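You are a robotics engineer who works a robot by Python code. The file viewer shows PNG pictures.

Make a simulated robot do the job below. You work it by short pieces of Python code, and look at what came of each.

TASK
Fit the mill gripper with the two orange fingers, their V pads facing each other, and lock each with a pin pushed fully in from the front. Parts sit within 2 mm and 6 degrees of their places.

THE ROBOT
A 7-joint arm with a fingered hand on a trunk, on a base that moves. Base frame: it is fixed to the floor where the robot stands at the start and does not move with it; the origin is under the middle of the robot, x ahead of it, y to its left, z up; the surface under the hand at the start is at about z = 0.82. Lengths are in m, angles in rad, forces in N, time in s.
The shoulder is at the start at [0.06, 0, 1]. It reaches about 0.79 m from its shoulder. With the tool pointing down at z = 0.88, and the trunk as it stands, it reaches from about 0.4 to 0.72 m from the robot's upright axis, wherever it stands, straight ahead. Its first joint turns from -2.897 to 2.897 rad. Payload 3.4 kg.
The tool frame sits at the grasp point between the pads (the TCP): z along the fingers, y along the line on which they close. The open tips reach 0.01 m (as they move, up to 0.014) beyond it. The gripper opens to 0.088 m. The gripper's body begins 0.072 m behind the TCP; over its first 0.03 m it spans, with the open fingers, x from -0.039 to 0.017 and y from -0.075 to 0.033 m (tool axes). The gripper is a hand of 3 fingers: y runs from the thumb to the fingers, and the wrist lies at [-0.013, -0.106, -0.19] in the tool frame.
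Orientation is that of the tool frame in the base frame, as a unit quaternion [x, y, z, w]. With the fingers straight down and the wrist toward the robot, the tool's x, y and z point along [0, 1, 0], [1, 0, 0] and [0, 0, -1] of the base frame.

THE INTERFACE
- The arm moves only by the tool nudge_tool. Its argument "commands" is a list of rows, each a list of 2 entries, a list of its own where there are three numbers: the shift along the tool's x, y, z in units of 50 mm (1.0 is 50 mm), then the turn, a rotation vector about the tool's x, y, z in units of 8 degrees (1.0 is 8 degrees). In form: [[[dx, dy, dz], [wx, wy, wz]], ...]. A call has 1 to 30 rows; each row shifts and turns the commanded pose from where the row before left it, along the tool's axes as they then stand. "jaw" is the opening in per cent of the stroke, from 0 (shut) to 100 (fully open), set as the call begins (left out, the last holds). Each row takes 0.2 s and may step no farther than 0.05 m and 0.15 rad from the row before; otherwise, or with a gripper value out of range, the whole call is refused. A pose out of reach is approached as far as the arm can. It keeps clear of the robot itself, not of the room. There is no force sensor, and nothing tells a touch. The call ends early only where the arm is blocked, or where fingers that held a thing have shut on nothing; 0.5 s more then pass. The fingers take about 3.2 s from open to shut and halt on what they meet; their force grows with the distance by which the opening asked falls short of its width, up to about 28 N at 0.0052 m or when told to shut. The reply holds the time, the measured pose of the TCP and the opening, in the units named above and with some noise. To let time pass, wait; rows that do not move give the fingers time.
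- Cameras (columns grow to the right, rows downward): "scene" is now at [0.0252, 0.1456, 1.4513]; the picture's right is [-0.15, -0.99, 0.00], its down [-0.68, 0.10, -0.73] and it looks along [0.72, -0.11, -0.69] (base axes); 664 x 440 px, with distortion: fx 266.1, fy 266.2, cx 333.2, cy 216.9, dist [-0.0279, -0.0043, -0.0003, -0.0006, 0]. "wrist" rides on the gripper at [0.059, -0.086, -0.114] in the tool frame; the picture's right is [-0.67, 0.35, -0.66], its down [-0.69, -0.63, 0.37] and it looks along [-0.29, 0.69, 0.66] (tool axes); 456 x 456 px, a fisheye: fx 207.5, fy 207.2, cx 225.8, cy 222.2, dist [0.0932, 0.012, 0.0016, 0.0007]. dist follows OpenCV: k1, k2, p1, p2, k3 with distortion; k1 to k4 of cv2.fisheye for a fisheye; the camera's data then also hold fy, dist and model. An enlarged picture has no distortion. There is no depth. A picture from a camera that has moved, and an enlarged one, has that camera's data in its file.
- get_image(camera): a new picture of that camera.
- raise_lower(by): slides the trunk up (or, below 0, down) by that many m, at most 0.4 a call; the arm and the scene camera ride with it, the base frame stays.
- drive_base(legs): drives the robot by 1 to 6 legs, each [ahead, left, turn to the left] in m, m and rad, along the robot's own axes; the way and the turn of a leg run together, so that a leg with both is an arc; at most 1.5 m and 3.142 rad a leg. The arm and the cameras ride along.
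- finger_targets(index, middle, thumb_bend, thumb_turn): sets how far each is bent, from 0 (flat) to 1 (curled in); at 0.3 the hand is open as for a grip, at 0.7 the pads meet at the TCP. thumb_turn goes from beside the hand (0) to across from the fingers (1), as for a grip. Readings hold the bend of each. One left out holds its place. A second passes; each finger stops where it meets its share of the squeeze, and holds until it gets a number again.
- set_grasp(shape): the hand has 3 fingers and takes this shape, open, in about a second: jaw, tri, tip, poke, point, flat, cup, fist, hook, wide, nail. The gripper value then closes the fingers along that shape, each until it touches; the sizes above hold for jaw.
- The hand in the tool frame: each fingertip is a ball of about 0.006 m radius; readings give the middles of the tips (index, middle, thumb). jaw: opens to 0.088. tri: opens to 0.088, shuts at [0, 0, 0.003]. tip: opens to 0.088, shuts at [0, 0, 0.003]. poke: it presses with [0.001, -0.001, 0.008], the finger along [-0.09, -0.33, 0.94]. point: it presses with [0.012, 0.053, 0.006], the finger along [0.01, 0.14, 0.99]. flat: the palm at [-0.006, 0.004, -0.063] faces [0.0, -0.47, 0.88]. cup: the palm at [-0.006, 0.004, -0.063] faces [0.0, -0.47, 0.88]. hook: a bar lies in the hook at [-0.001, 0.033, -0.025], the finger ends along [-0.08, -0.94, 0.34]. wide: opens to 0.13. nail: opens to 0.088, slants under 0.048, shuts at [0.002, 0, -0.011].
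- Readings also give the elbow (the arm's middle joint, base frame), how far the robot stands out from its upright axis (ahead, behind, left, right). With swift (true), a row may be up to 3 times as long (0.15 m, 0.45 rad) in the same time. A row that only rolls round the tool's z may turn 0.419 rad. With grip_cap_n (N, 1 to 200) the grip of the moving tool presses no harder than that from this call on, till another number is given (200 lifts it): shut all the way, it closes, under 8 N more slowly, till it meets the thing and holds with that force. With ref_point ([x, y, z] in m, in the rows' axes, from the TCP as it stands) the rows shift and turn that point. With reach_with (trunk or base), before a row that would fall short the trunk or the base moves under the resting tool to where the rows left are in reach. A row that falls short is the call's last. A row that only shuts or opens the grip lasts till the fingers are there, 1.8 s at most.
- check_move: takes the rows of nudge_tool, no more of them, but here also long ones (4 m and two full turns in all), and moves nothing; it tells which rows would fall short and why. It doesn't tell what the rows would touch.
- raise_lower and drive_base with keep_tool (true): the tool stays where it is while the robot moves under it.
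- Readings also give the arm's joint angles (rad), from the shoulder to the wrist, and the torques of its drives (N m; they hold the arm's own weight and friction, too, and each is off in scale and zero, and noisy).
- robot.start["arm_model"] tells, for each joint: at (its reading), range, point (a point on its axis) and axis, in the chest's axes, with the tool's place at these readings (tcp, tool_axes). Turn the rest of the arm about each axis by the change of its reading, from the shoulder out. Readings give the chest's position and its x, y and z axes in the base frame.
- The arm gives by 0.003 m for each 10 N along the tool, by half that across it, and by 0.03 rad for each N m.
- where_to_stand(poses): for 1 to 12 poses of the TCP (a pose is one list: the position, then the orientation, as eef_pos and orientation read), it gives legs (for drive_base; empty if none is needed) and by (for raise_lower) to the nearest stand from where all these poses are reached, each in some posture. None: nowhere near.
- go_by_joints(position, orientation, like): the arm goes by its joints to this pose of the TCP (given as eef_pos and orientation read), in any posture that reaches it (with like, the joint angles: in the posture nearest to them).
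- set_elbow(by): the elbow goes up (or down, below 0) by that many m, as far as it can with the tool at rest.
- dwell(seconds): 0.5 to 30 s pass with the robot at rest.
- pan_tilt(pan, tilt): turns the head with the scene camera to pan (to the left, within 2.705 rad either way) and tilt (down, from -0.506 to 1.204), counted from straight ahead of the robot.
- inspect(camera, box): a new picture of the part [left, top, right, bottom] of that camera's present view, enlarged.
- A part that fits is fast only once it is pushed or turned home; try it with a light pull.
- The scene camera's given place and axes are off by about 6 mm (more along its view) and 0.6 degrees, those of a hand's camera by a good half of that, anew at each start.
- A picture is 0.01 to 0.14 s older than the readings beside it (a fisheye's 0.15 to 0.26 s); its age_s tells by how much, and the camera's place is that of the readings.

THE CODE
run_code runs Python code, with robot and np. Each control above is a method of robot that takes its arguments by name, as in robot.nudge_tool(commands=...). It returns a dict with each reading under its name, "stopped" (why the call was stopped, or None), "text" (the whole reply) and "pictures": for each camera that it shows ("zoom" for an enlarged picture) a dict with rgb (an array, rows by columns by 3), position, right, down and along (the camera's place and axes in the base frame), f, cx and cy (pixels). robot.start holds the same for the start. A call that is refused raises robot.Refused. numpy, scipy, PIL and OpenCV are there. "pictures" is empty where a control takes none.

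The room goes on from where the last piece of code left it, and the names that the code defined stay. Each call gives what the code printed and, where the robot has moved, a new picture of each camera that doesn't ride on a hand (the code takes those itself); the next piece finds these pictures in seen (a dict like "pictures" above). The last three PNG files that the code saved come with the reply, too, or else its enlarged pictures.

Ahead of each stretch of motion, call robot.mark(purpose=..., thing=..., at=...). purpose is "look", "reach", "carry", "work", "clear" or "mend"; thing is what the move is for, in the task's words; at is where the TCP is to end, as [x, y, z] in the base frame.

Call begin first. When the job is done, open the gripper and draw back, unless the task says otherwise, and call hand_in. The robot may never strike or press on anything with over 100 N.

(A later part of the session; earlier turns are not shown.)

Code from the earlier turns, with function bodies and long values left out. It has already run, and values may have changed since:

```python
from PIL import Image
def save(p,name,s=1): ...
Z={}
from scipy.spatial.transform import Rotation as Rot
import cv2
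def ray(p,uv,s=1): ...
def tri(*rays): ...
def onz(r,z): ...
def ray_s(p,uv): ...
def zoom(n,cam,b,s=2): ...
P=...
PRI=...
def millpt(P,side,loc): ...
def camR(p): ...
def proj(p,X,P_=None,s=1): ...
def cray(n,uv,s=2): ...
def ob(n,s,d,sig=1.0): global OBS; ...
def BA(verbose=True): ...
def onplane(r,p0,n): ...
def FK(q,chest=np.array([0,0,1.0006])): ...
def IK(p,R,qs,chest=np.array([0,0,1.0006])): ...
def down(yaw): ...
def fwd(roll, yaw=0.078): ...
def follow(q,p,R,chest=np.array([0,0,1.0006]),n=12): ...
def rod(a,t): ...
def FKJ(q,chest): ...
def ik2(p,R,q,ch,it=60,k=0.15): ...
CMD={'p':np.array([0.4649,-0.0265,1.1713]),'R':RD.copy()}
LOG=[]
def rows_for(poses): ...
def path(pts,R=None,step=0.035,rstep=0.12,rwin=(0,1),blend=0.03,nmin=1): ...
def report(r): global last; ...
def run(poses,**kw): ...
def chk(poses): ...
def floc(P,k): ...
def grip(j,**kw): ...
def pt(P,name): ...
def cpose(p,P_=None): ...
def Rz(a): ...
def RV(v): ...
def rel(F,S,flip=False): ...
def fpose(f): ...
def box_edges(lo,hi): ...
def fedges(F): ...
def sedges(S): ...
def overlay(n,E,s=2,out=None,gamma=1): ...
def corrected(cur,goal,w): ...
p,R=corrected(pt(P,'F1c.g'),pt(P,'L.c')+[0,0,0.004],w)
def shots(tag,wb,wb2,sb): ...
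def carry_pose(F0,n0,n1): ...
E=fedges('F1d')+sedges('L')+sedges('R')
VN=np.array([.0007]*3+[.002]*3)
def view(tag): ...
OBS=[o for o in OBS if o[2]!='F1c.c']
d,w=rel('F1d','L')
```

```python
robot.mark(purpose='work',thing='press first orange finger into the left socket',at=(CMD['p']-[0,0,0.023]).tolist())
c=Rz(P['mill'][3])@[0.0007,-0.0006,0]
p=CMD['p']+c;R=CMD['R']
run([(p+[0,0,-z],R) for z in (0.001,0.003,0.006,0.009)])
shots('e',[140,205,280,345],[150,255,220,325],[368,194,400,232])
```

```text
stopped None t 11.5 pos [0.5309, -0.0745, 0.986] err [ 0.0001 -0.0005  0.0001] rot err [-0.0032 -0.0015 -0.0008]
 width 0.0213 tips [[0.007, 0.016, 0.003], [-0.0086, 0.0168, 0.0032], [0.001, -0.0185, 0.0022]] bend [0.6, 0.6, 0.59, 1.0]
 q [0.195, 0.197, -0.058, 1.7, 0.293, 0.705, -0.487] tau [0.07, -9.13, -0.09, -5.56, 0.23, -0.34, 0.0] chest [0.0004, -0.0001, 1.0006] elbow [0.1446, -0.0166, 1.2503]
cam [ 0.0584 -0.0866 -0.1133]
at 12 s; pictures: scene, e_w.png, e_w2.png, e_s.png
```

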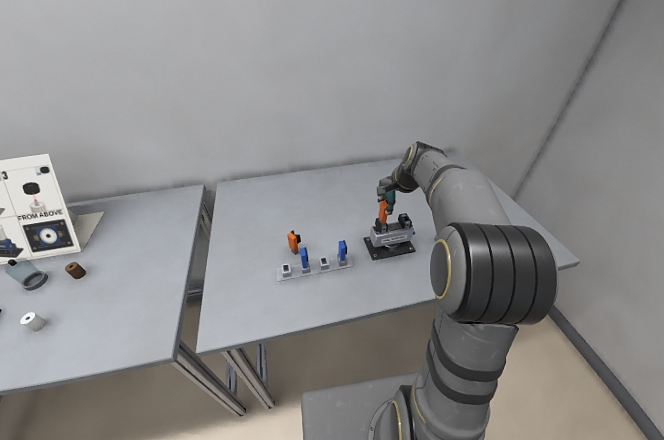

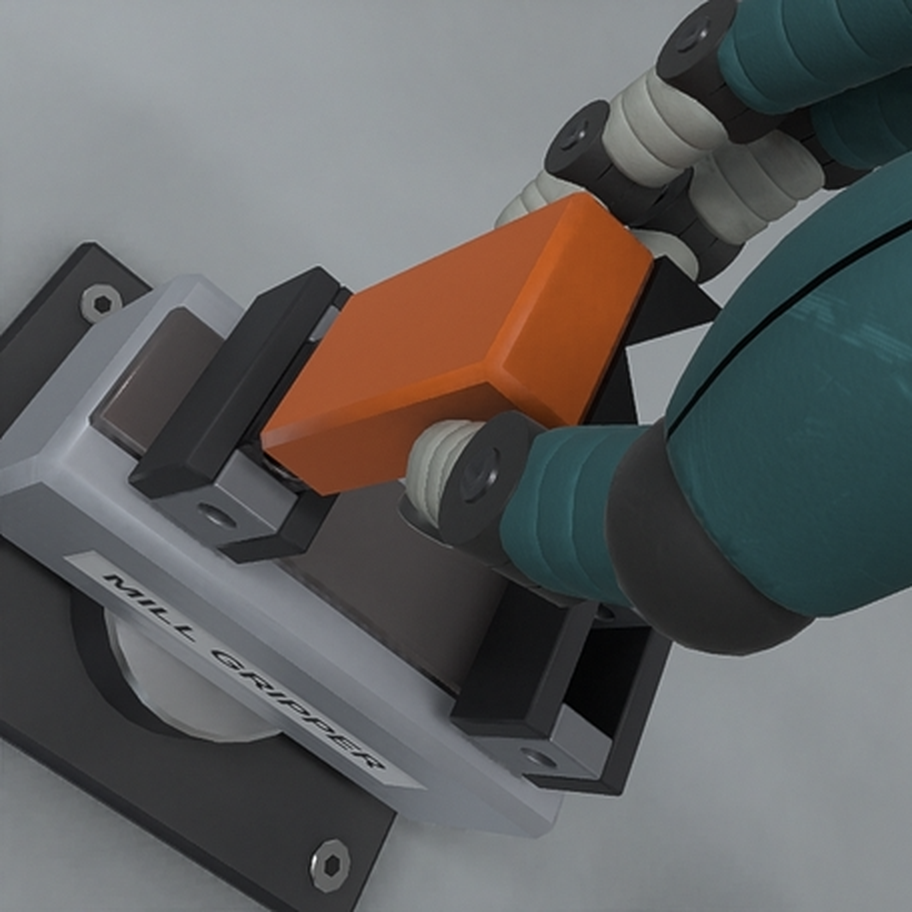

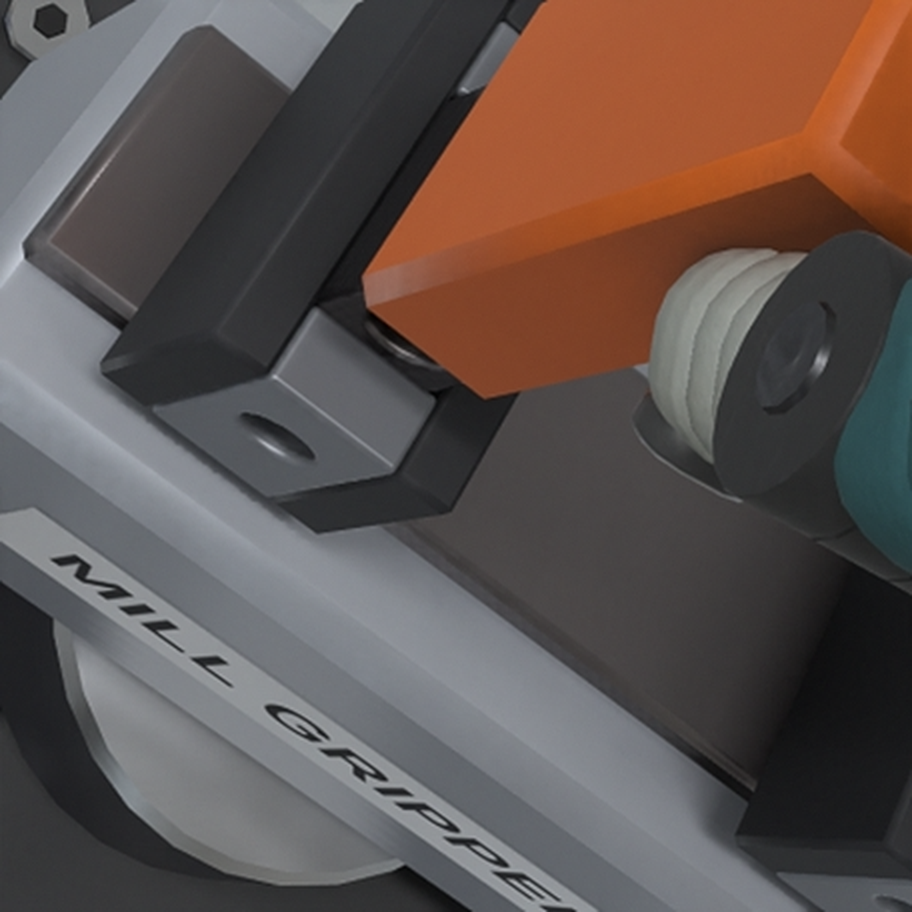

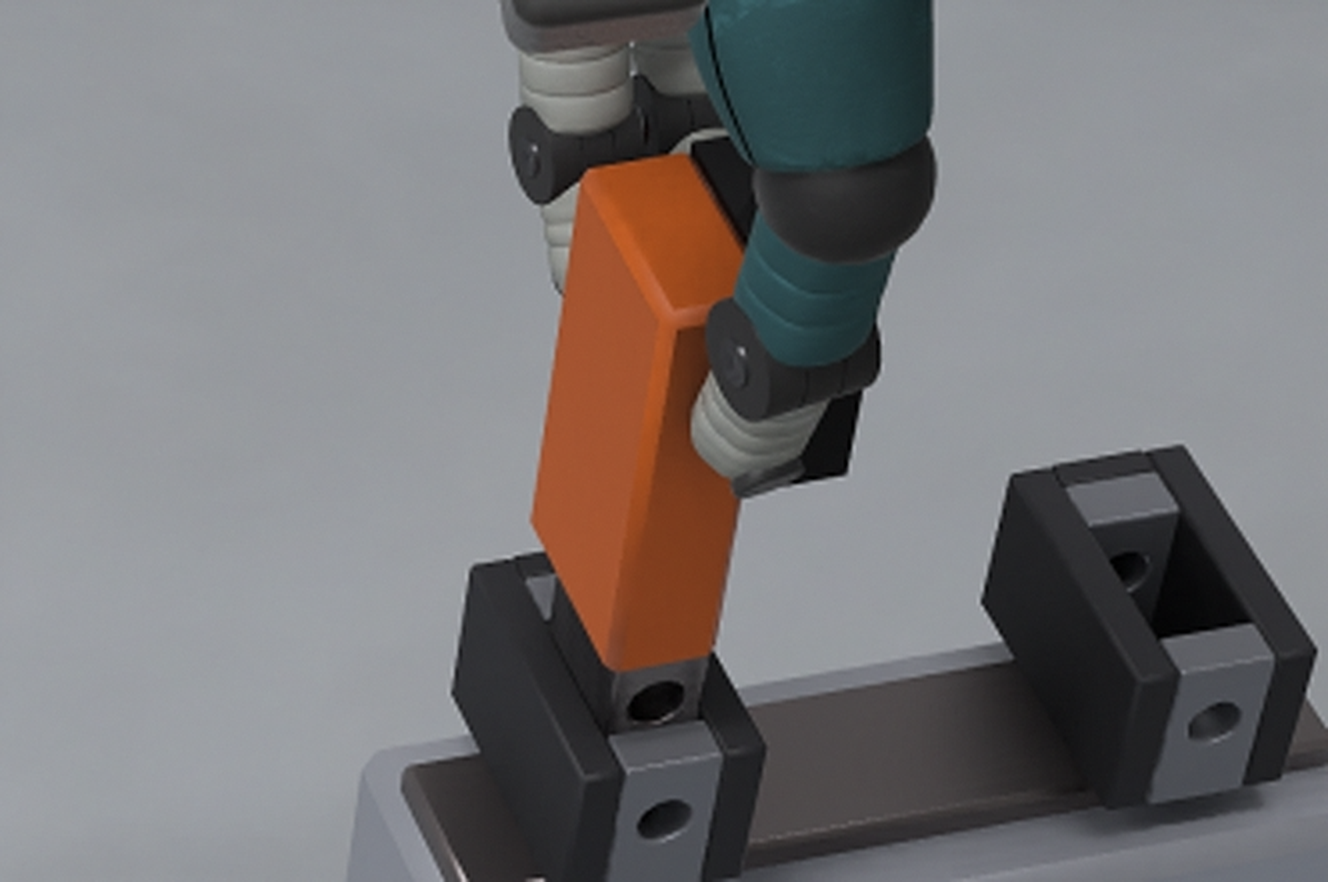

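```python
p=CMD['p']+[0,-0.0008,0];R=CMD['R']
run([(p+[0,0,-z],R) for z in (0.003,0.007,0.011,0.014,0.0155)])
shots('f',[140,205,280,345],[150,255,220,325],[368,194,400,232])
def seated(S):
    yaw=P['mill'][3]+(np.pi if S=='R' else 0)
    return np.r_[pt(P,S+'.c')+Rz(yaw)@[0,-P['ft'][1],-P['md'][4]-P['ft'][4]],0,0,yaw]
def seat_edges(S):
    P['Ftmp']=seated(S);E=fedges('Ftmp');del P['Ftmp'];return E
overlay('f_s',seat_edges('L'));print(seated('L'))
```

```text
stopped None t 13.0 pos [0.5312, -0.0742, 0.972] err [0.0004 0.0006 0.0016] rot err [-0.0017 -0.0029 -0.0008]
 width 0.0214 tips [[0.007, 0.016, 0.003], [-0.0086, 0.0168, 0.0032], [0.001, -0.0185, 0.0022]] bend [0.6, 0.6, 0.59, 1.0]
 q [0.199, 0.213, -0.054, 1.728, 0.309, 0.661, -0.506] tau [-0.23, -7.27, 0.42, -3.27, 0.13, 0.27, -0.01] chest [0.0001, -0.0002, 1.0007] elbow [0.1453, -0.0206, 1.247]
cam [ 0.0588 -0.0844 -0.1143]
[ 0.5301 -0.0804  0.986   0.      0.      0.0803]
at 13 s; pictures: scene, f_w2.png, f_s.png, f_s_o.png
```

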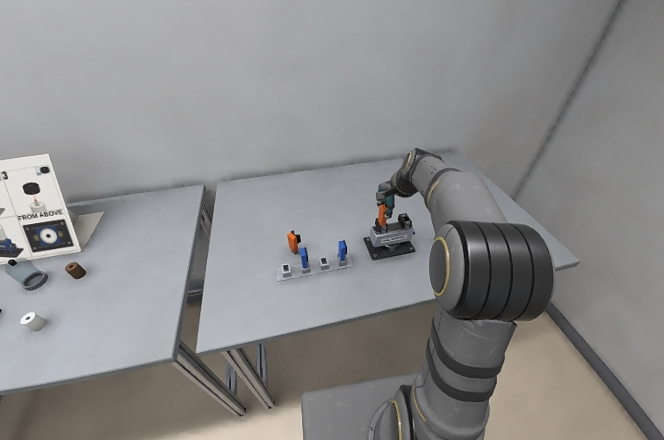

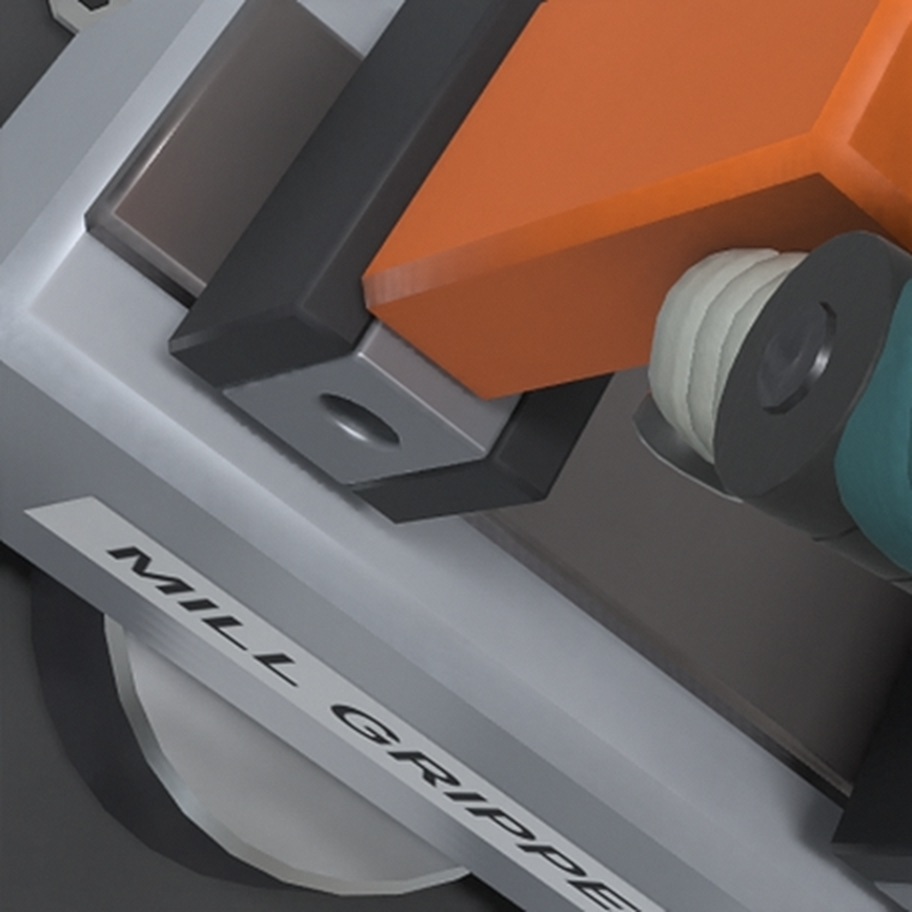

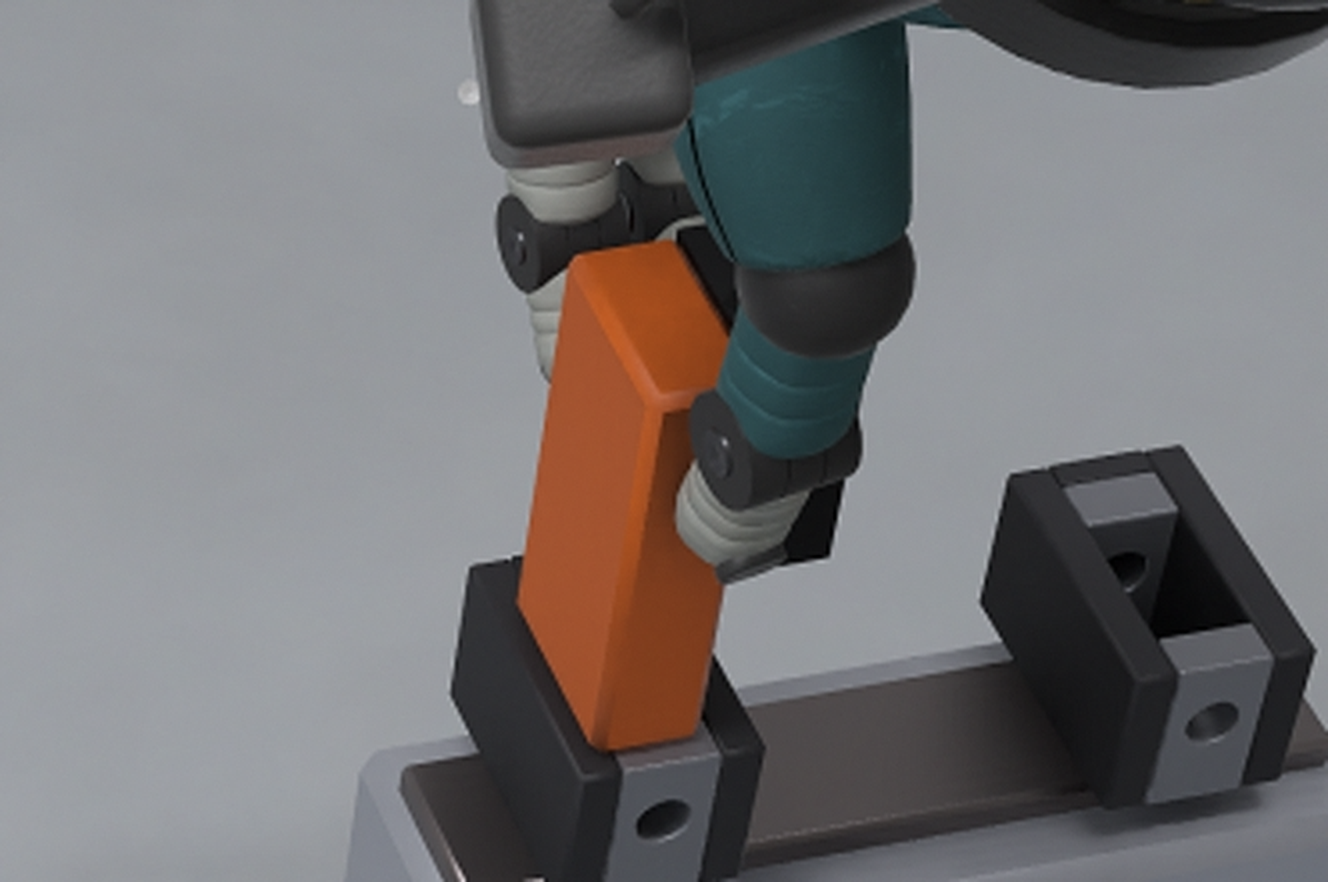

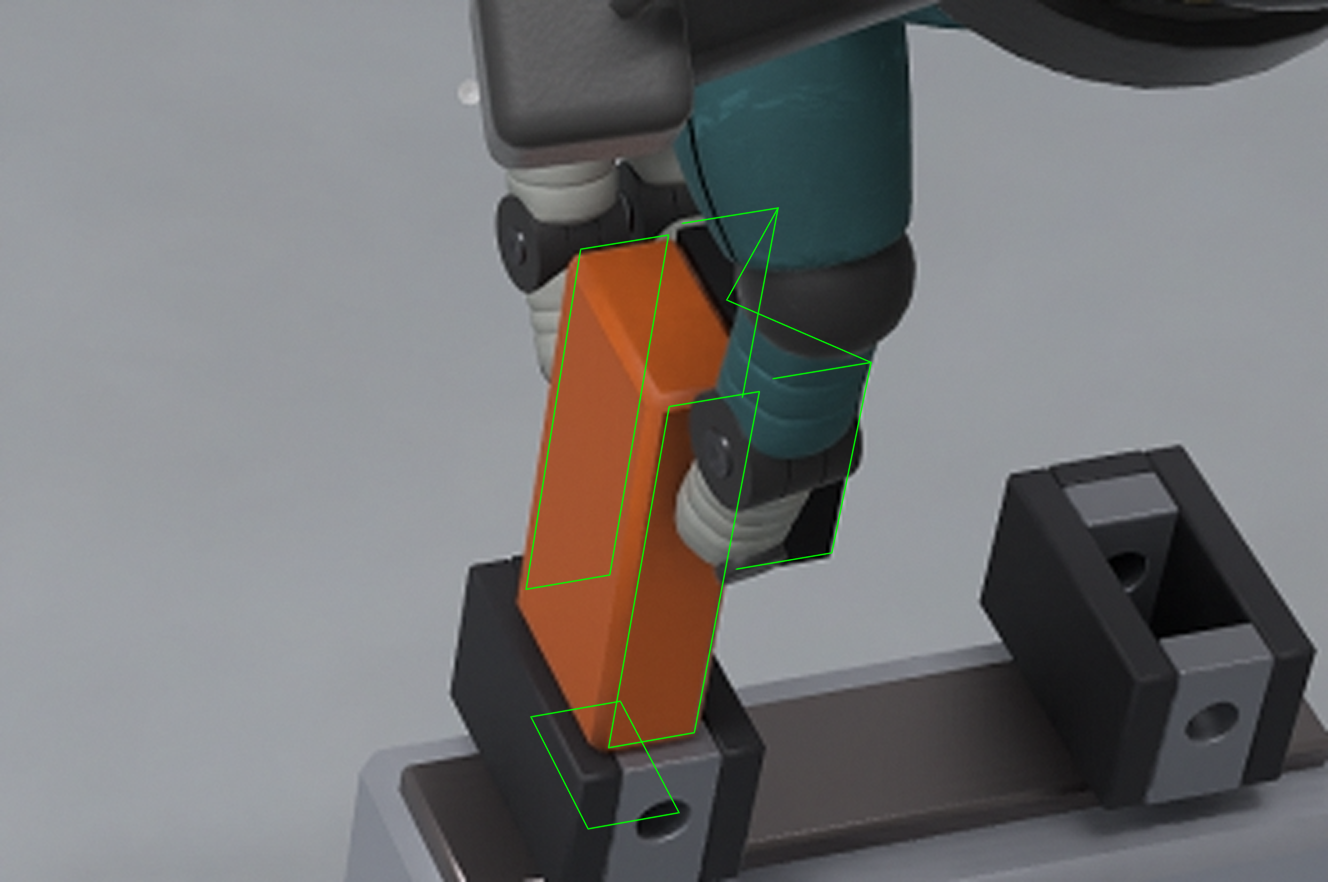

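```python
robot.mark(purpose='clear',thing='first orange finger',at=(CMD['p']+[0,0,0.045]).tolist())
grip(62)
f=P['f2'];R2=down(f[3]-np.pi/2);g=f[:3]+Rz(f[3])@[0,0.003,-0.013]+R2@[0.0015,0,0]
p=CMD['p']
ps=path([p+[0,0,0.06],[g[0],g[1]-0.03,1.02],g+[0,0,0.055]],R2,rwin=(0.13,0.95),blend=0.03,step=0.04)
if chk(ps):
    robot.mark(purpose='reach',thing='loose orange finger on the table',at=g.tolist())
    run(ps)
    W=robot.get_image(camera='wrist')['pictures']['wrist'];save(W,'w.png',2)
    zoom('g_f2','wrist',[140,240,220,320],2);zoom('g_s','scene',[368,194,400,232],2)
```

```text
stopped None t 14.3 pos [0.532, -0.0743, 0.9682] err [ 0.0012  0.0005 -0.0022] rot err [-0.0017 -0.0001  0.002 ]
 width 0.0538 tips [[0.0048, 0.0328, 0.0028], [-0.0088, 0.0336, 0.0035], [0.0006, -0.0342, 0.0028]] bend [0.45, 0.46, 0.46, 0.99]
 q [0.199, 0.213, -0.052, 1.733, 0.311, 0.658, -0.508] tau [0.07, -9.19, -0.18, -5.75, 0.12, -0.28, 0.05] chest [0.0002, -0.0001, 1.0006] elbow [0.1453, -0.0206, 1.247]
12 every row is in reach
fingertips at the last pose, as now bent (base frame): [[0.575, 0.157, 0.935], [0.564, 0.148, 0.935], [0.531, 0.207, 0.935]]
stopped None t 17.2 pos [0.5526, 0.1808, 0.9371] err [ 0.0011  0.0009 -0.0019] rot err [-0.0025  0.0013 -0.0036]
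 width 0.0541 tips [[0.0048, 0.0328, 0.0028], [-0.0088, 0.0336, 0.0035], [0.0006, -0.0342, 0.0028]] bend [0.45, 0.46, 0.46, 0.99]
 q [-0.599, 0.651, -0.075, 1.222, -0.628, 1.269, 1.667] tau [0.01, -12.52, -0.5, -5.0, -0.38, -0.05, 0.03] chest [0.0004, 0.0005, 1.0007] elbow [0.2129, 0.1053, 1.185]
at 17 s; pictures: scene, w.png, g_f2.png, g_s.png
```

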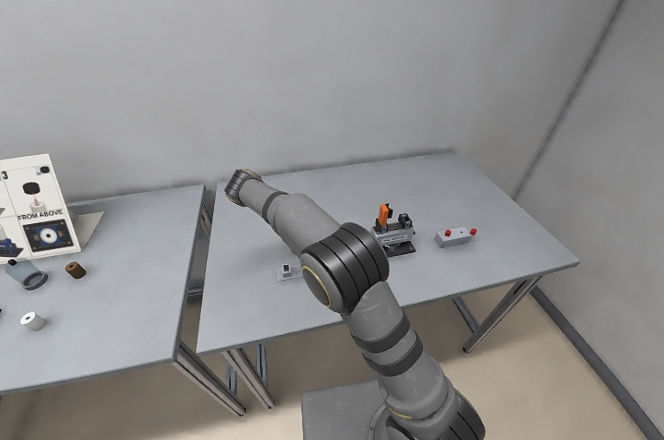

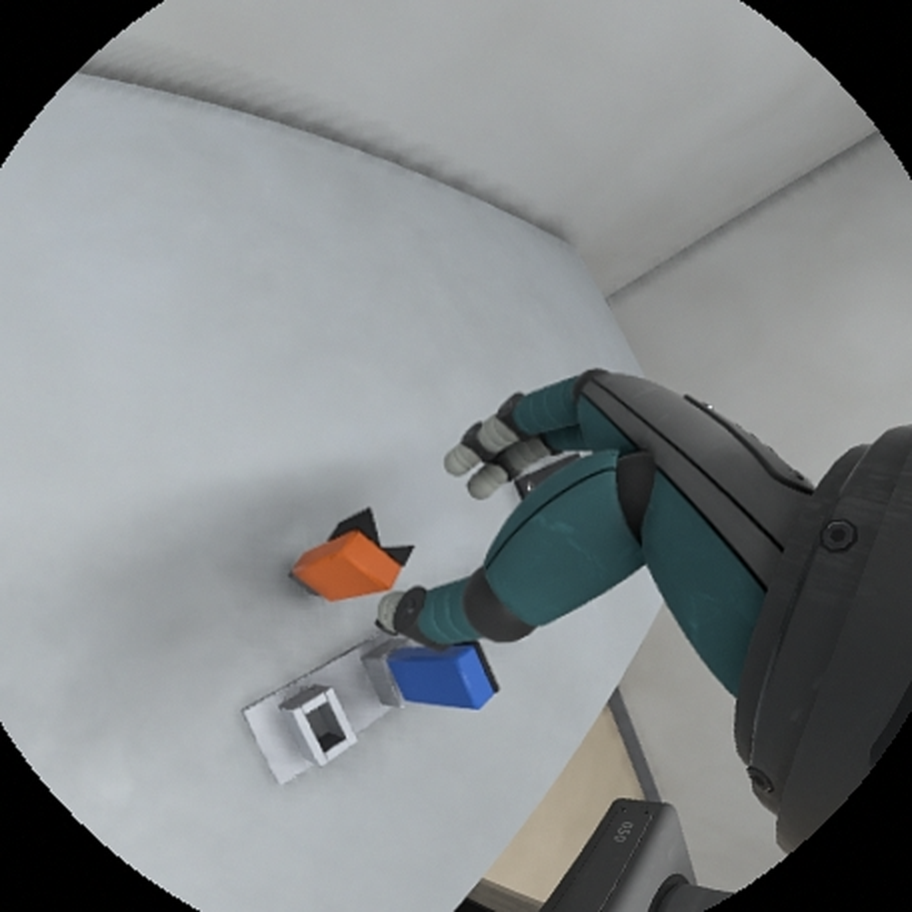

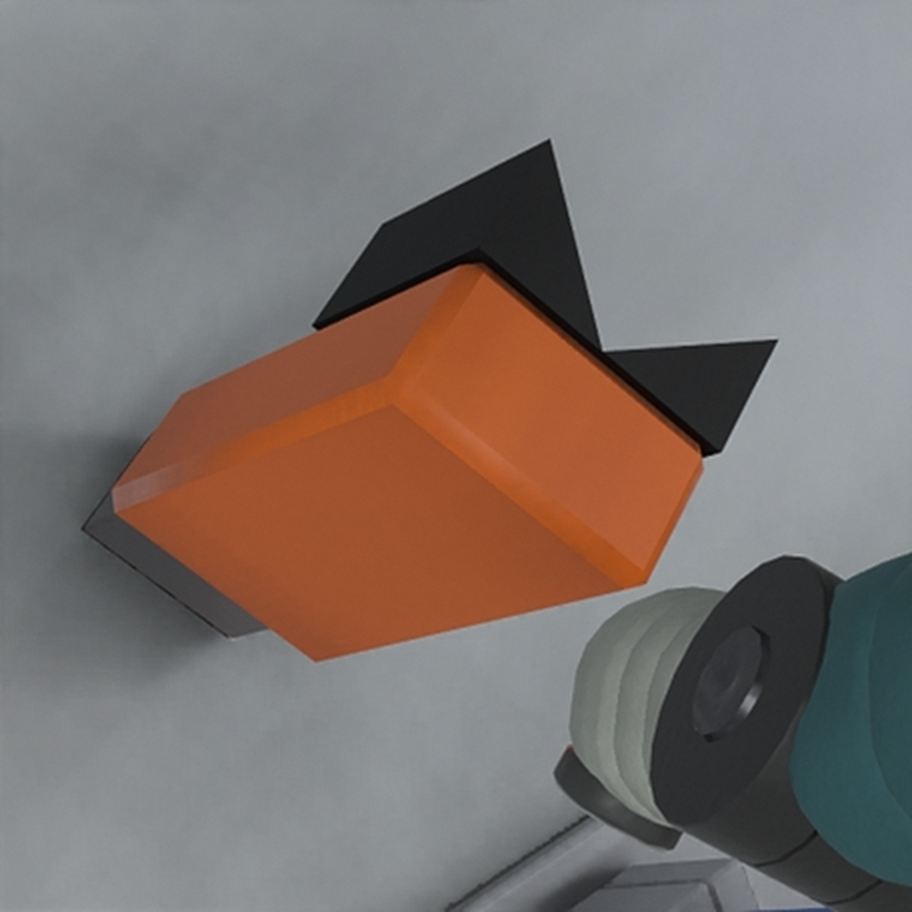

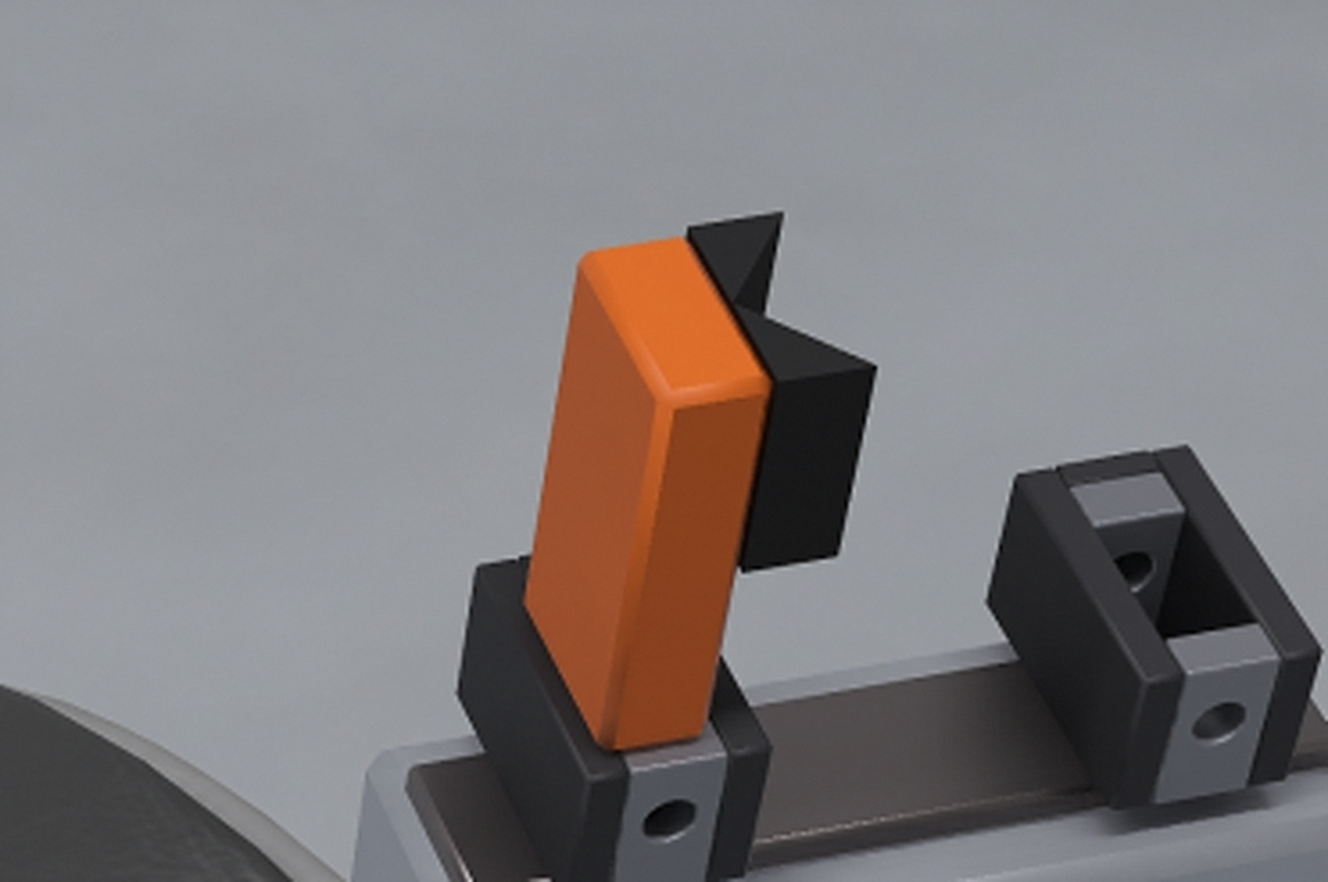

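```python
_floc=floc
def floc(P,k):
    y1,y2,zt,zb,bl=P['fb']
    D={'k1':(0.0125,0.014,zt),'k2':(-0.0125,0.014,zt),'k3':(0.0125,0.014,zb),'k4':(-0.0125,0.014,zb)}
    return np.array(D[k]) if k in D else _floc(P,k)
view('g')
d={'f2.tb':(550,139),'f2.rb':(479,248),'f2.tf':(778,339),'f2.rf':(722,453),'f2.tbd':(383,224),'f2.rbd':(312,325),'f2.gbl':(82,529),'f2.gfl':(232,637),'f2.k1':(393,405),'f2.k3':(116,514),'f2.k4':(316,662)}
print({k:(proj(Z['g_f2'],pt(P,k),s=2)-v).round().tolist() for k,v in d.items()})
ob('g_f2',2,d)
P['F1g']=seated('L')
ob('g_s',2,{'F1g.tb':(784,210),'F1g.rb':(687,227),'F1g.tf':(877,366),'F1g.rf':(777,382),'F1g.tfd':(838,554),'F1g.rfd':(743,573),'F1g.o1':(674,409),'F1g.o2':(764,393),'F1g.o3':(614,751),'F1g.o4':(701,736),'L.h':(669,818),'R.h':(1219,722)})
BA(False);rel('F1g','L')
for k in ('scene','wrist','v0','va','vc','vd','vg','mill','f2','p1','p2'): print(k,P[k])
zoom('g_pins','scene',[430,220,486,254],2)
print((Z['g_f2']['position']-CMD['p'])@CMD['R'])
```

```text
{'f2.tb': [43.0, -21.0], 'f2.rb': [46.0, -24.0], 'f2.tf': [40.0, -22.0], 'f2.rf': [41.0, -25.0], 'f2.tbd': [41.0, -20.0], 'f2.rbd': [43.0, -22.0], 'f2.gbl': [40.0, -22.0], 'f2.gfl': [39.0, -19.0], 'f2.k1': [48.0, -27.0], 'f2.k3': [42.0, -26.0], 'f2.k4': [39.0, -25.0]}
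rms 0.6878980190445729 [('c_w2', 'L.ibl', array([ 1.7, -2.5])), ('c_w', 'F1c.rb', array([-2.2,  1.2])), ('d_s', 'F1d.gh', array([2.3, 0.7])), ('d_w2', 'L.ibl', array([ 0.5, -2.3]))]
tang-slot mm [ -1.063    0.16   -16.6179] rot deg [-0.2969  0.0521 -0.136 ]
scene [ 0.0006 -0.0018 -0.0061 -0.0005  0.0001  0.0006]
wrist [-0.0012 -0.003   0.0049  0.0046 -0.0018  0.0016]
v0 [ 0.0006  0.0001 -0.      0.0006 -0.0024  0.0012]
va [ 0.0001 -0.0003 -0.0002 -0.0002 -0.001  -0.0013]
vc [-0.0009  0.0004  0.0007  0.0004 -0.     -0.0004]
vd [-0.0006 -0.0001 -0.0001 -0.      0.0025  0.0005]
vg [ 0.0006 -0.0004 -0.0002  0.0001  0.0005  0.0004]
mill [ 0.5354 -0.1095  0.9263  0.0822]
f2 [0.5545 0.179  0.8957 0.6438]
p1 [ 0.5194 -0.2866  0.8704]
p2 [ 0.5132 -0.3688  0.87  ]
[ 0.0608 -0.086  -0.1108]
at 17 s; pictures: g_pins.png
```

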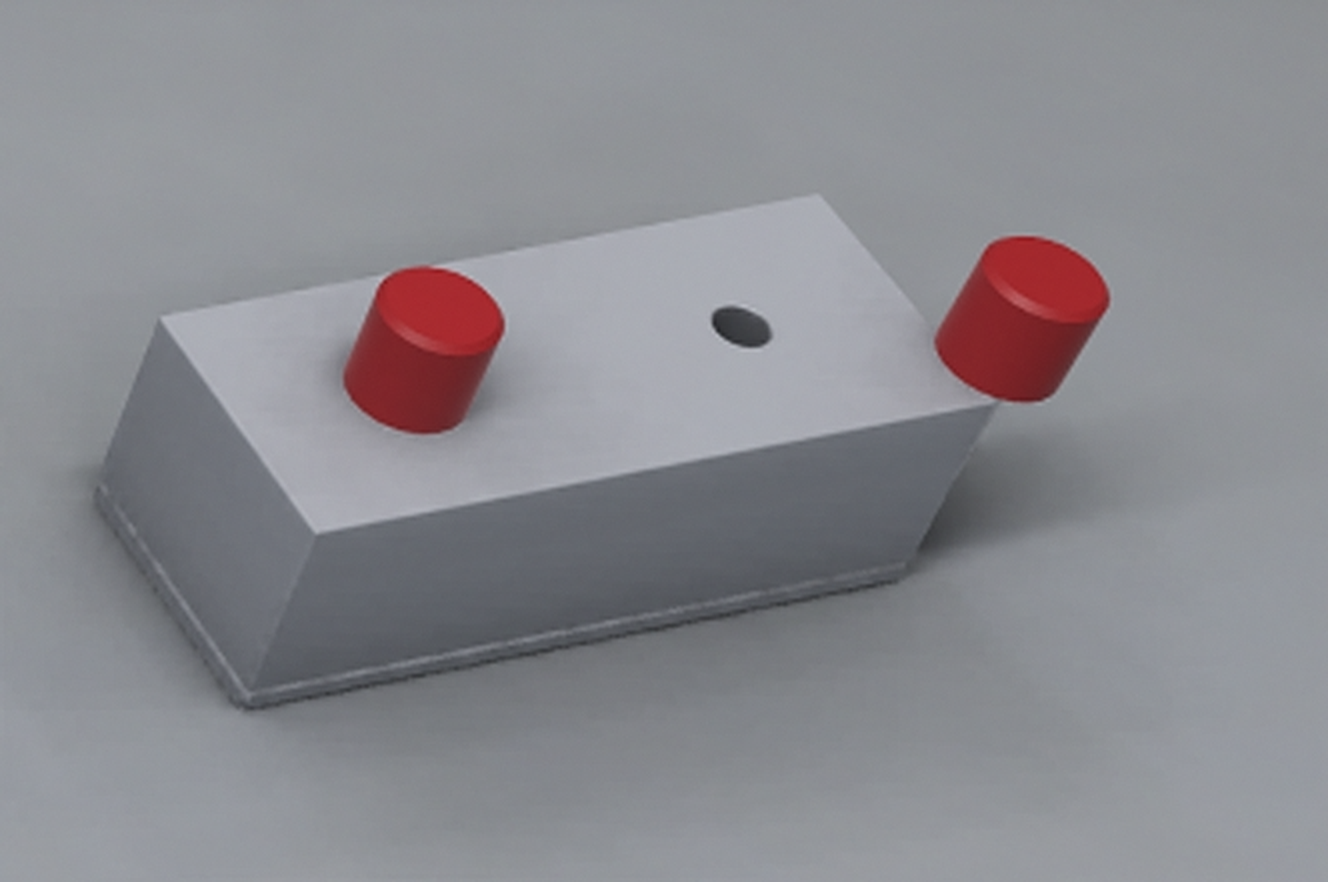

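```python
pairs=[(Z['wsock'],robot.start),(Z['a_f1'],LOG[0][1]),(Z['b_f1'],LOG[2][1]),(Z['c_w'],LOG[3][1]),(Z['d_w'],LOG[4][1]),(Z['e_w'],LOG[5][1]),(Z['f_w'],LOG[6][1]),(Z['g_f2'],LOG[8][1])]
Ts=[];Rs=[]
for z,r in pairs:
    Rm=Rot.from_quat(r['orientation']).as_matrix();Ts.append((z['position']-r['eef_pos'])@Rm);Rs.append(Rm.T@camR(z))
print(np.array(Ts),np.mean(Ts,0))
MR=Rot.from_matrix(np.array(Rs)).mean().as_matrix();print(MR,np.array([Rot.from_matrix(x@MR.T).as_rotvec() for x in Rs]))
MT=np.array([0.0588,-0.086,-0.1136])
def toolpose(n):
    p=Z[n];R=camR(p);o=p['position']
    if p.get('v') in P:
        oc,Rc=cpose(p);R=Rc@RV(P['wrist'][3:]).T;o=oc-R@P['wrist'][:3]
    Rt=R@MR.T;return o-Rt@MT,Rt
def circle(c,n,r,k=28):
    n=np.array(n)/np.linalg.norm(n);a=np.cross(n,[0.3,0.5,0.8]);a/=np.linalg.norm(a);b=np.cross(n,a)
    X=[c+r*(a*np.cos(t)+b*np.sin(t)) for t in np.linspace(0,2*np.pi,k+1)];return list(zip(X[:-1],X[1:]))
def tip_edges(n,r,view=None):
    t,R=toolpose(n);o,_=cpose(Z[view or n]);E=[]
    for x,rad in zip(r['fingertips'],(0.006,0.006,0.007)):
        c=t+R@x;E+=circle(c,c-o,rad)
    return E
zoom('g_tips','wrist',[175,205,295,325],2);view('g')
overlay('g_tips',tip_edges('g_tips',last))
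t,R=toolpose('g_f2');print(t-CMD['p'],Rot.from_matrix(R@CMD['R'].T).as_rotvec())
print('f2 in tool',(P['f2'][:3]-t)@R)
t,R=toolpose('c_w');print('F1 in tool',(P['F1c'][:3]+fpose(P['F1c'])[1]@[0,0,-0.017]-t)@R)
overlay('c_s2',tip_edges('c_w',LOG[3][1],'c_s2'));overlay('hand',tip_edges('wsock',robot.start,'hand'))
```

```text
[[ 0.0594 -0.0858 -0.1116]
 [ 0.0588 -0.0871 -0.1136]
 [ 0.0583 -0.0852 -0.1142]
 [ 0.0587 -0.0868 -0.115 ]
 [ 0.0583 -0.0853 -0.1132]
 [ 0.0584 -0.0866 -0.1136]
 [ 0.0579 -0.0844 -0.113 ]
 [ 0.0588 -0.086  -0.113 ]] [ 0.0586 -0.0859 -0.1134]
[[-0.6698 -0.6856 -0.2852]
 [ 0.3486 -0.6295  0.6944]
 [-0.6556  0.3657  0.6606]] [[ 0.0007 -0.0008  0.0009]
 [-0.0007  0.0035 -0.0001]
 [ 0.0003 -0.0004  0.0012]
 [-0.001  -0.0026 -0.002 ]
 [ 0.0004 -0.0005  0.0001]
 [-0.0015  0.001  -0.0005]
 [-0.0002 -0.0001 -0.0003]
 [ 0.002  -0.      0.0007]]
[ 0.001   0.0007 -0.002 ] [-0.0015  0.0021 -0.0047]
f2 in tool [0.0007 0.0025 0.0412]
F1 in tool [-0.0034  0.0022  0.0049]
at 17 s; pictures: g_tips_o.png, c_s2_o.png, hand_o.png
```

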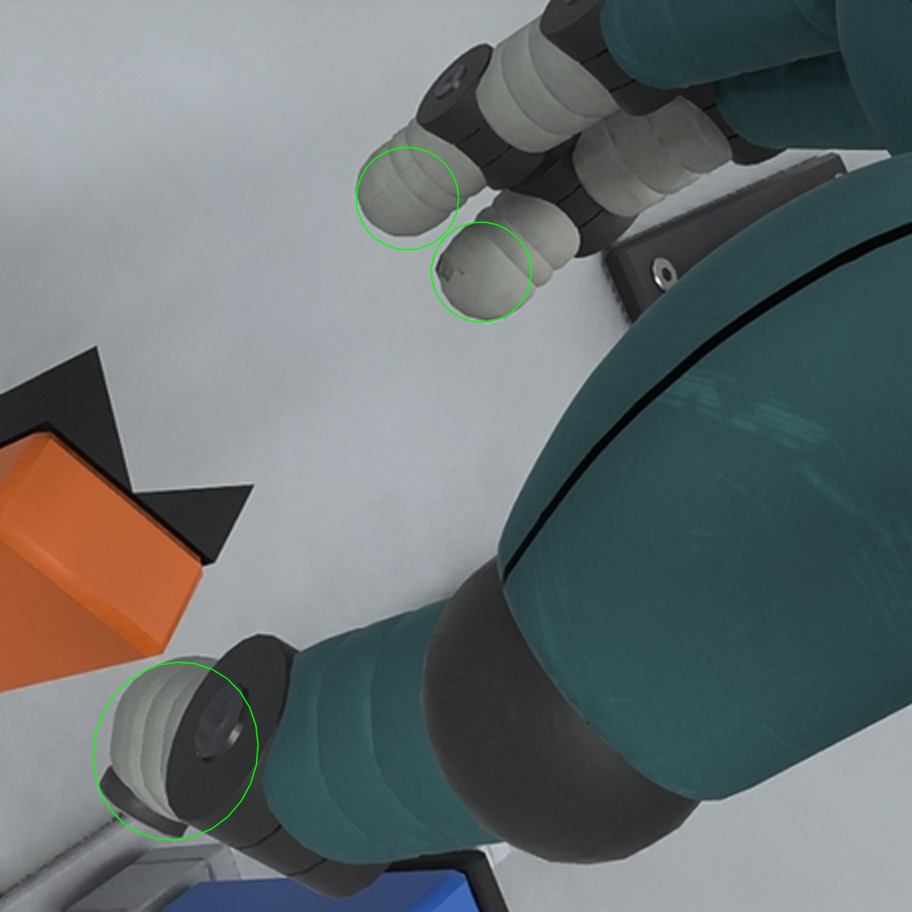

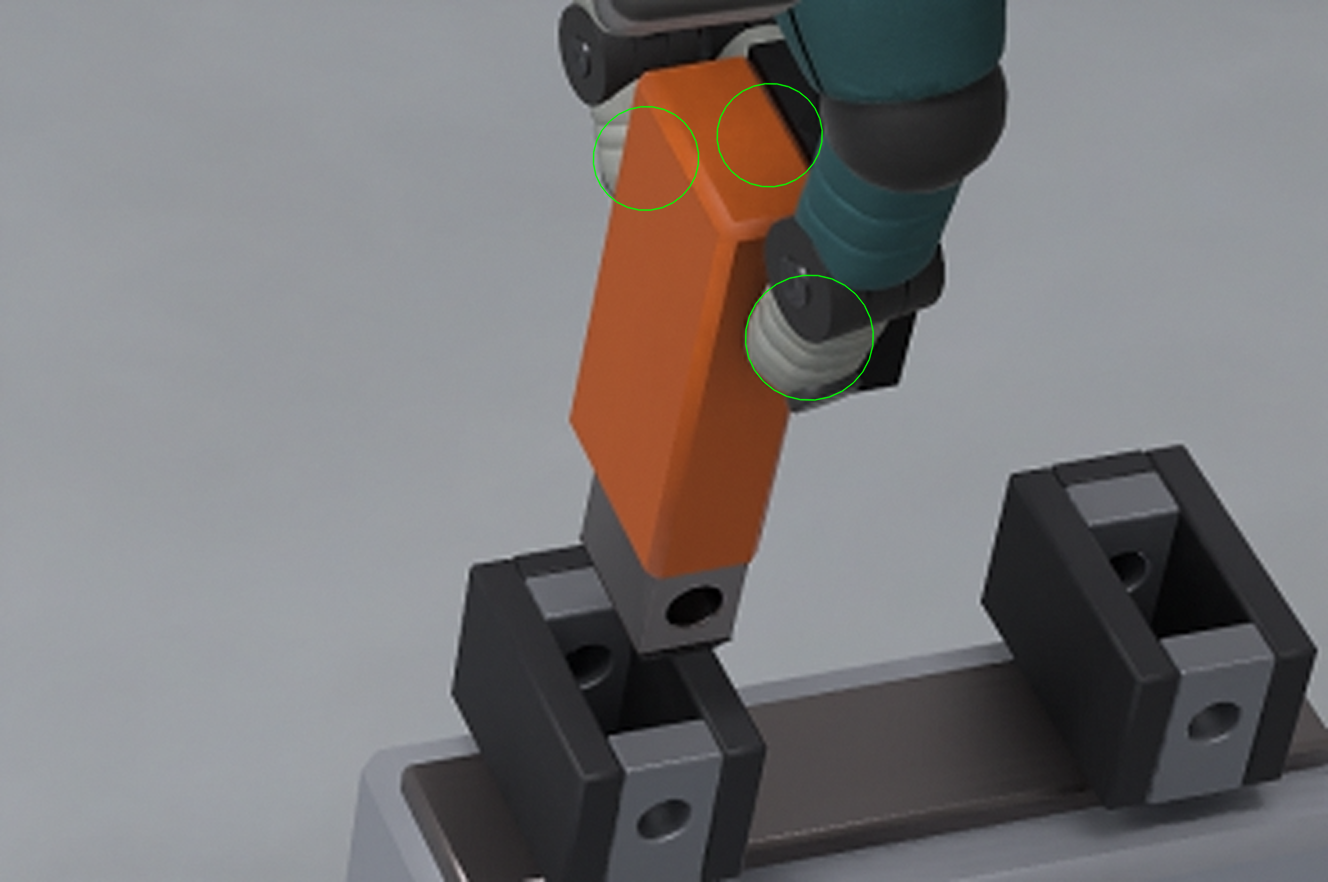

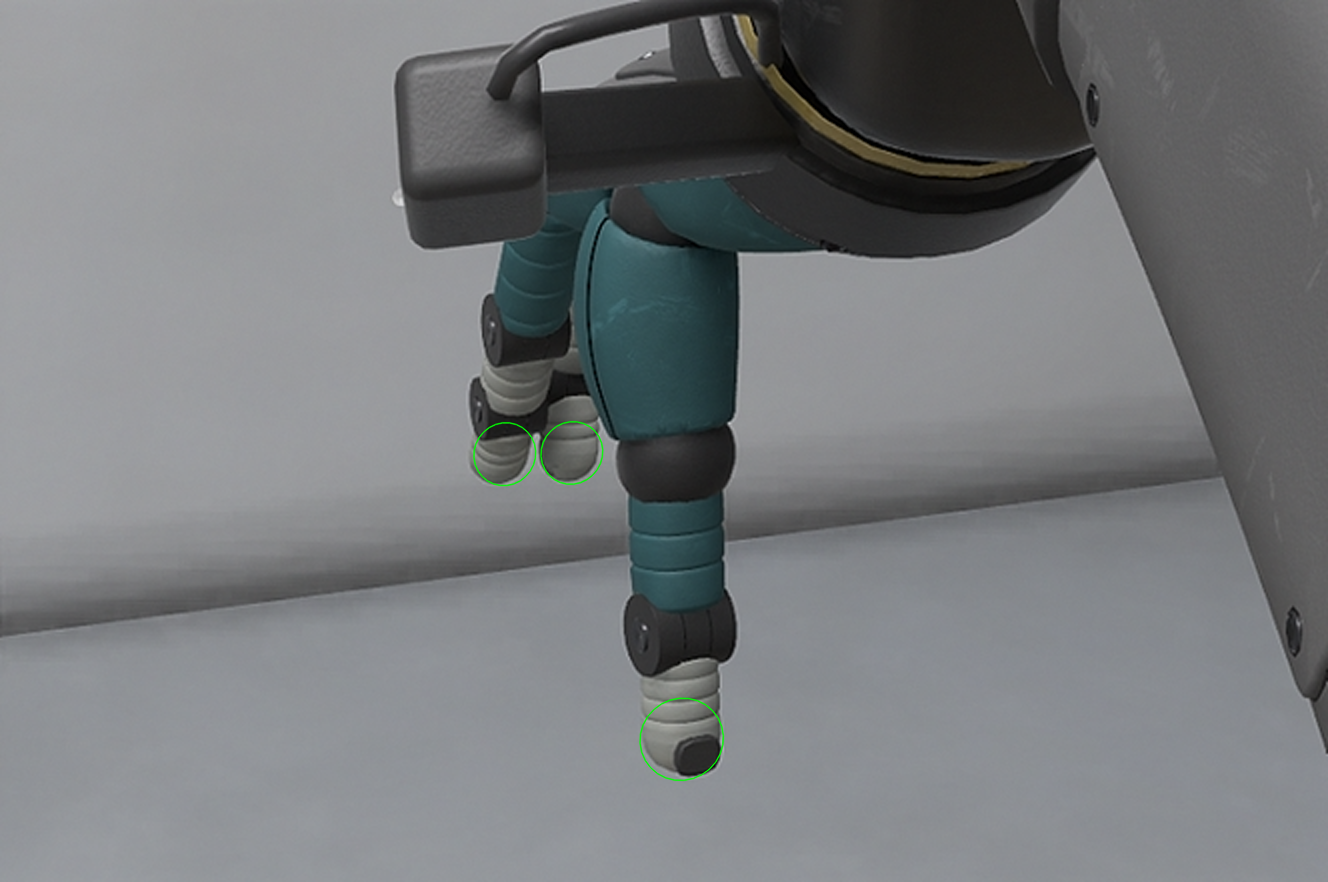

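```python
g=CMD['p']+CMD['R']@[0.0018,-0.001,0.0545]
robot.mark(purpose='reach',thing='loose orange finger on the table',at=g.tolist())
run(path([g],step=0.02),jaw=52)
grip(0,grip_cap_n=20)
zoom('h_w','wrist',[140,205,280,345],2)
```

```text
stopped None t 18.5 pos [0.5542, 0.1832, 0.882] err [ 0.0018  0.0014 -0.0025] rot err [ 0.0006  0.0044 -0.0011]
 width 0.045 tips [[0.0042, 0.0278, 0.0032], [-0.009, 0.0295, 0.0039], [0.0001, -0.0282, 0.0019]] bend [0.5, 0.49, 0.5, 1.0]
 q [-0.609, 0.726, -0.087, 1.278, -0.642, 1.161, 1.747] tau [0.12, -12.7, -0.8, -5.5, -0.41, -0.03, 0.05] chest [0.0005, 0.0005, 1.0007] elbow [0.2227, 0.1118, 1.174]
stopped None t 20.6 pos [0.5542, 0.183, 0.882] err [ 0.0018  0.0012 -0.0025] rot err [-0.0019 -0.0006 -0.0036]
 width 0.0151 tips [[0.0064, 0.0134, 0.0032], [-0.0094, 0.0151, 0.0023], [-0.0002, -0.0153, 0.0025]] bend [0.64, 0.62, 0.62, 1.0]
 q [-0.609, 0.726, -0.089, 1.279, -0.644, 1.159, 1.749] tau [-0.27, -13.0, -0.54, -4.94, -0.36, 0.0, 0.02] chest [0.0004, 0.0005, 1.0007] elbow [0.2254, 0.1111, 1.1725]
at 21 s; pictures: scene, h_w.png
```

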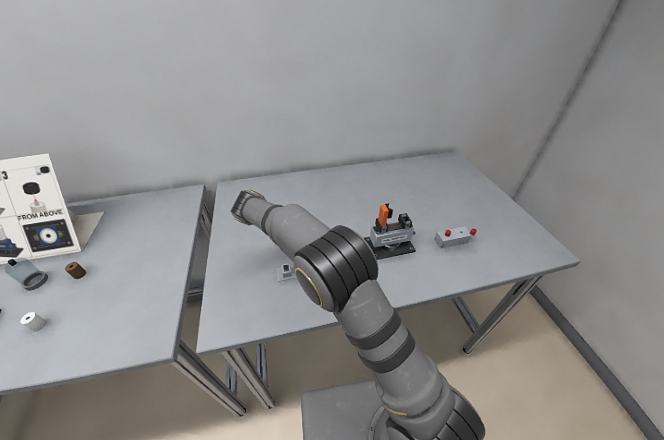

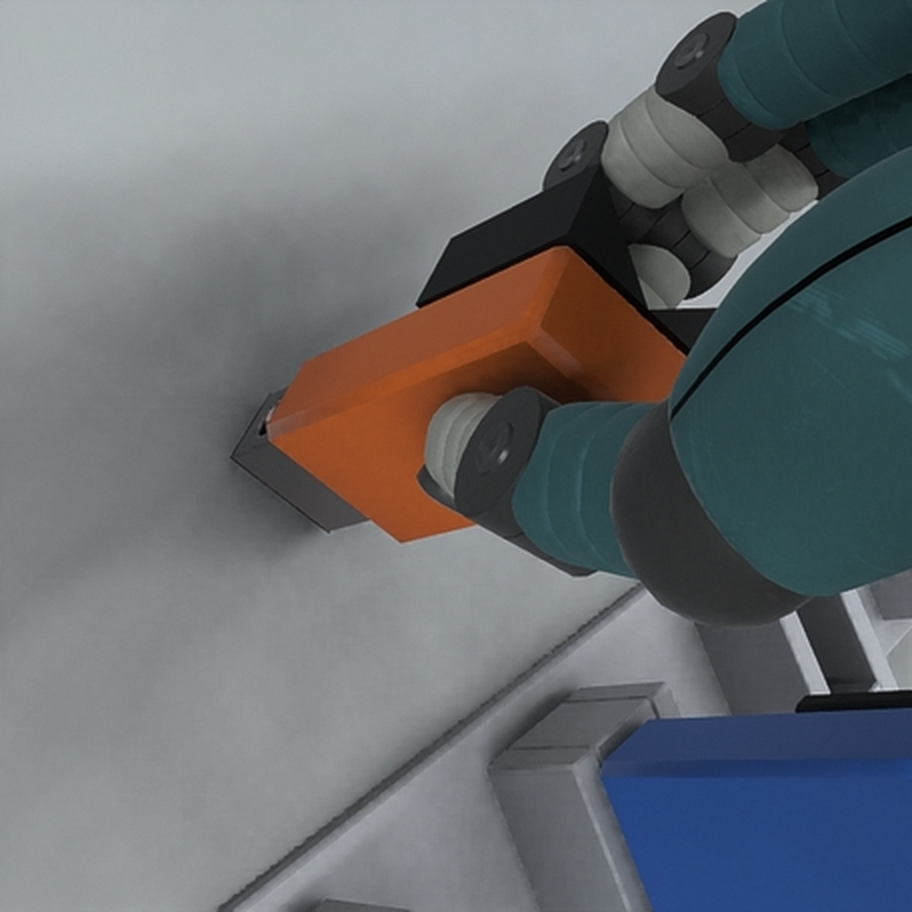

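```python
c=pt(P,'R.c');RR_=down(P['mill'][3]+np.pi/2)
robot.mark(purpose='carry',thing='second orange finger to the right socket',at=(c+[0,0,0.045]).tolist())
z0=last['chest position'][2]
r=robot.raise_lower(by=0.10);CMD['p']=CMD['p']+[0,0,r['chest position'][2]-z0];report(r)
print(robot.check_move(commands=[[[0,0,0],[0,0,0]]])['text'],[CMD['p']+CMD['R']@x for x in r['fingertips']])
zoom('i_w','wrist',[165,220,260,300],2)
tg=c+[0,0,0.078]
for pts in ([[0.53,0.05,1.075],[tg[0],tg[1],1.08],tg],[[0.47,0.0,1.015],[0.47,-0.145,1.015],tg]):
    ps=path(pts,RR_,rwin=(0,0.85),blend=0.04,rstep=0.14);chk(ps)
```

```text
stopped None t 22.5 pos [0.5524, 0.184, 0.9821] err [ 0.      0.0022 -0.0005] rot err [-0.0006  0.0019 -0.0011]
 width 0.0148 tips [[0.0031, 0.0131, 0.0024], [-0.009, 0.0143, 0.0027], [-0.0001, -0.0142, 0.0024]] bend [0.64, 0.63, 0.63, 1.0]
 q [-0.599, 0.724, -0.072, 1.283, -0.656, 1.162, 1.754] tau [0.42, -13.8, -0.72, -5.66, -0.46, 0.14, -0.02] chest [-0.0002, 0.0015, 1.0988] elbow [0.2271, 0.1105, 1.2709]
every row is in reach
fingertips at the last pose, as now bent (base frame): [[0.563, 0.174, 0.98], [0.554, 0.166, 0.98], [0.545, 0.194, 0.981]] [array([0.5627, 0.1732, 0.9802]), array([0.5537, 0.165 , 0.9799]), array([0.5438, 0.1931, 0.9802])]
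24 every row is in reach
fingertips at the last pose, as now bent (base frame): [[0.535, -0.132, 1.002], [0.546, -0.13, 1.002], [0.54, -0.159, 1.003]]
24 every row is in reach
fingertips at the last pose, as now bent (base frame): [[0.535, -0.132, 1.002], [0.546, -0.13, 1.002], [0.54, -0.159, 1.003]]
at 23 s; pictures: scene, i_w.png
```

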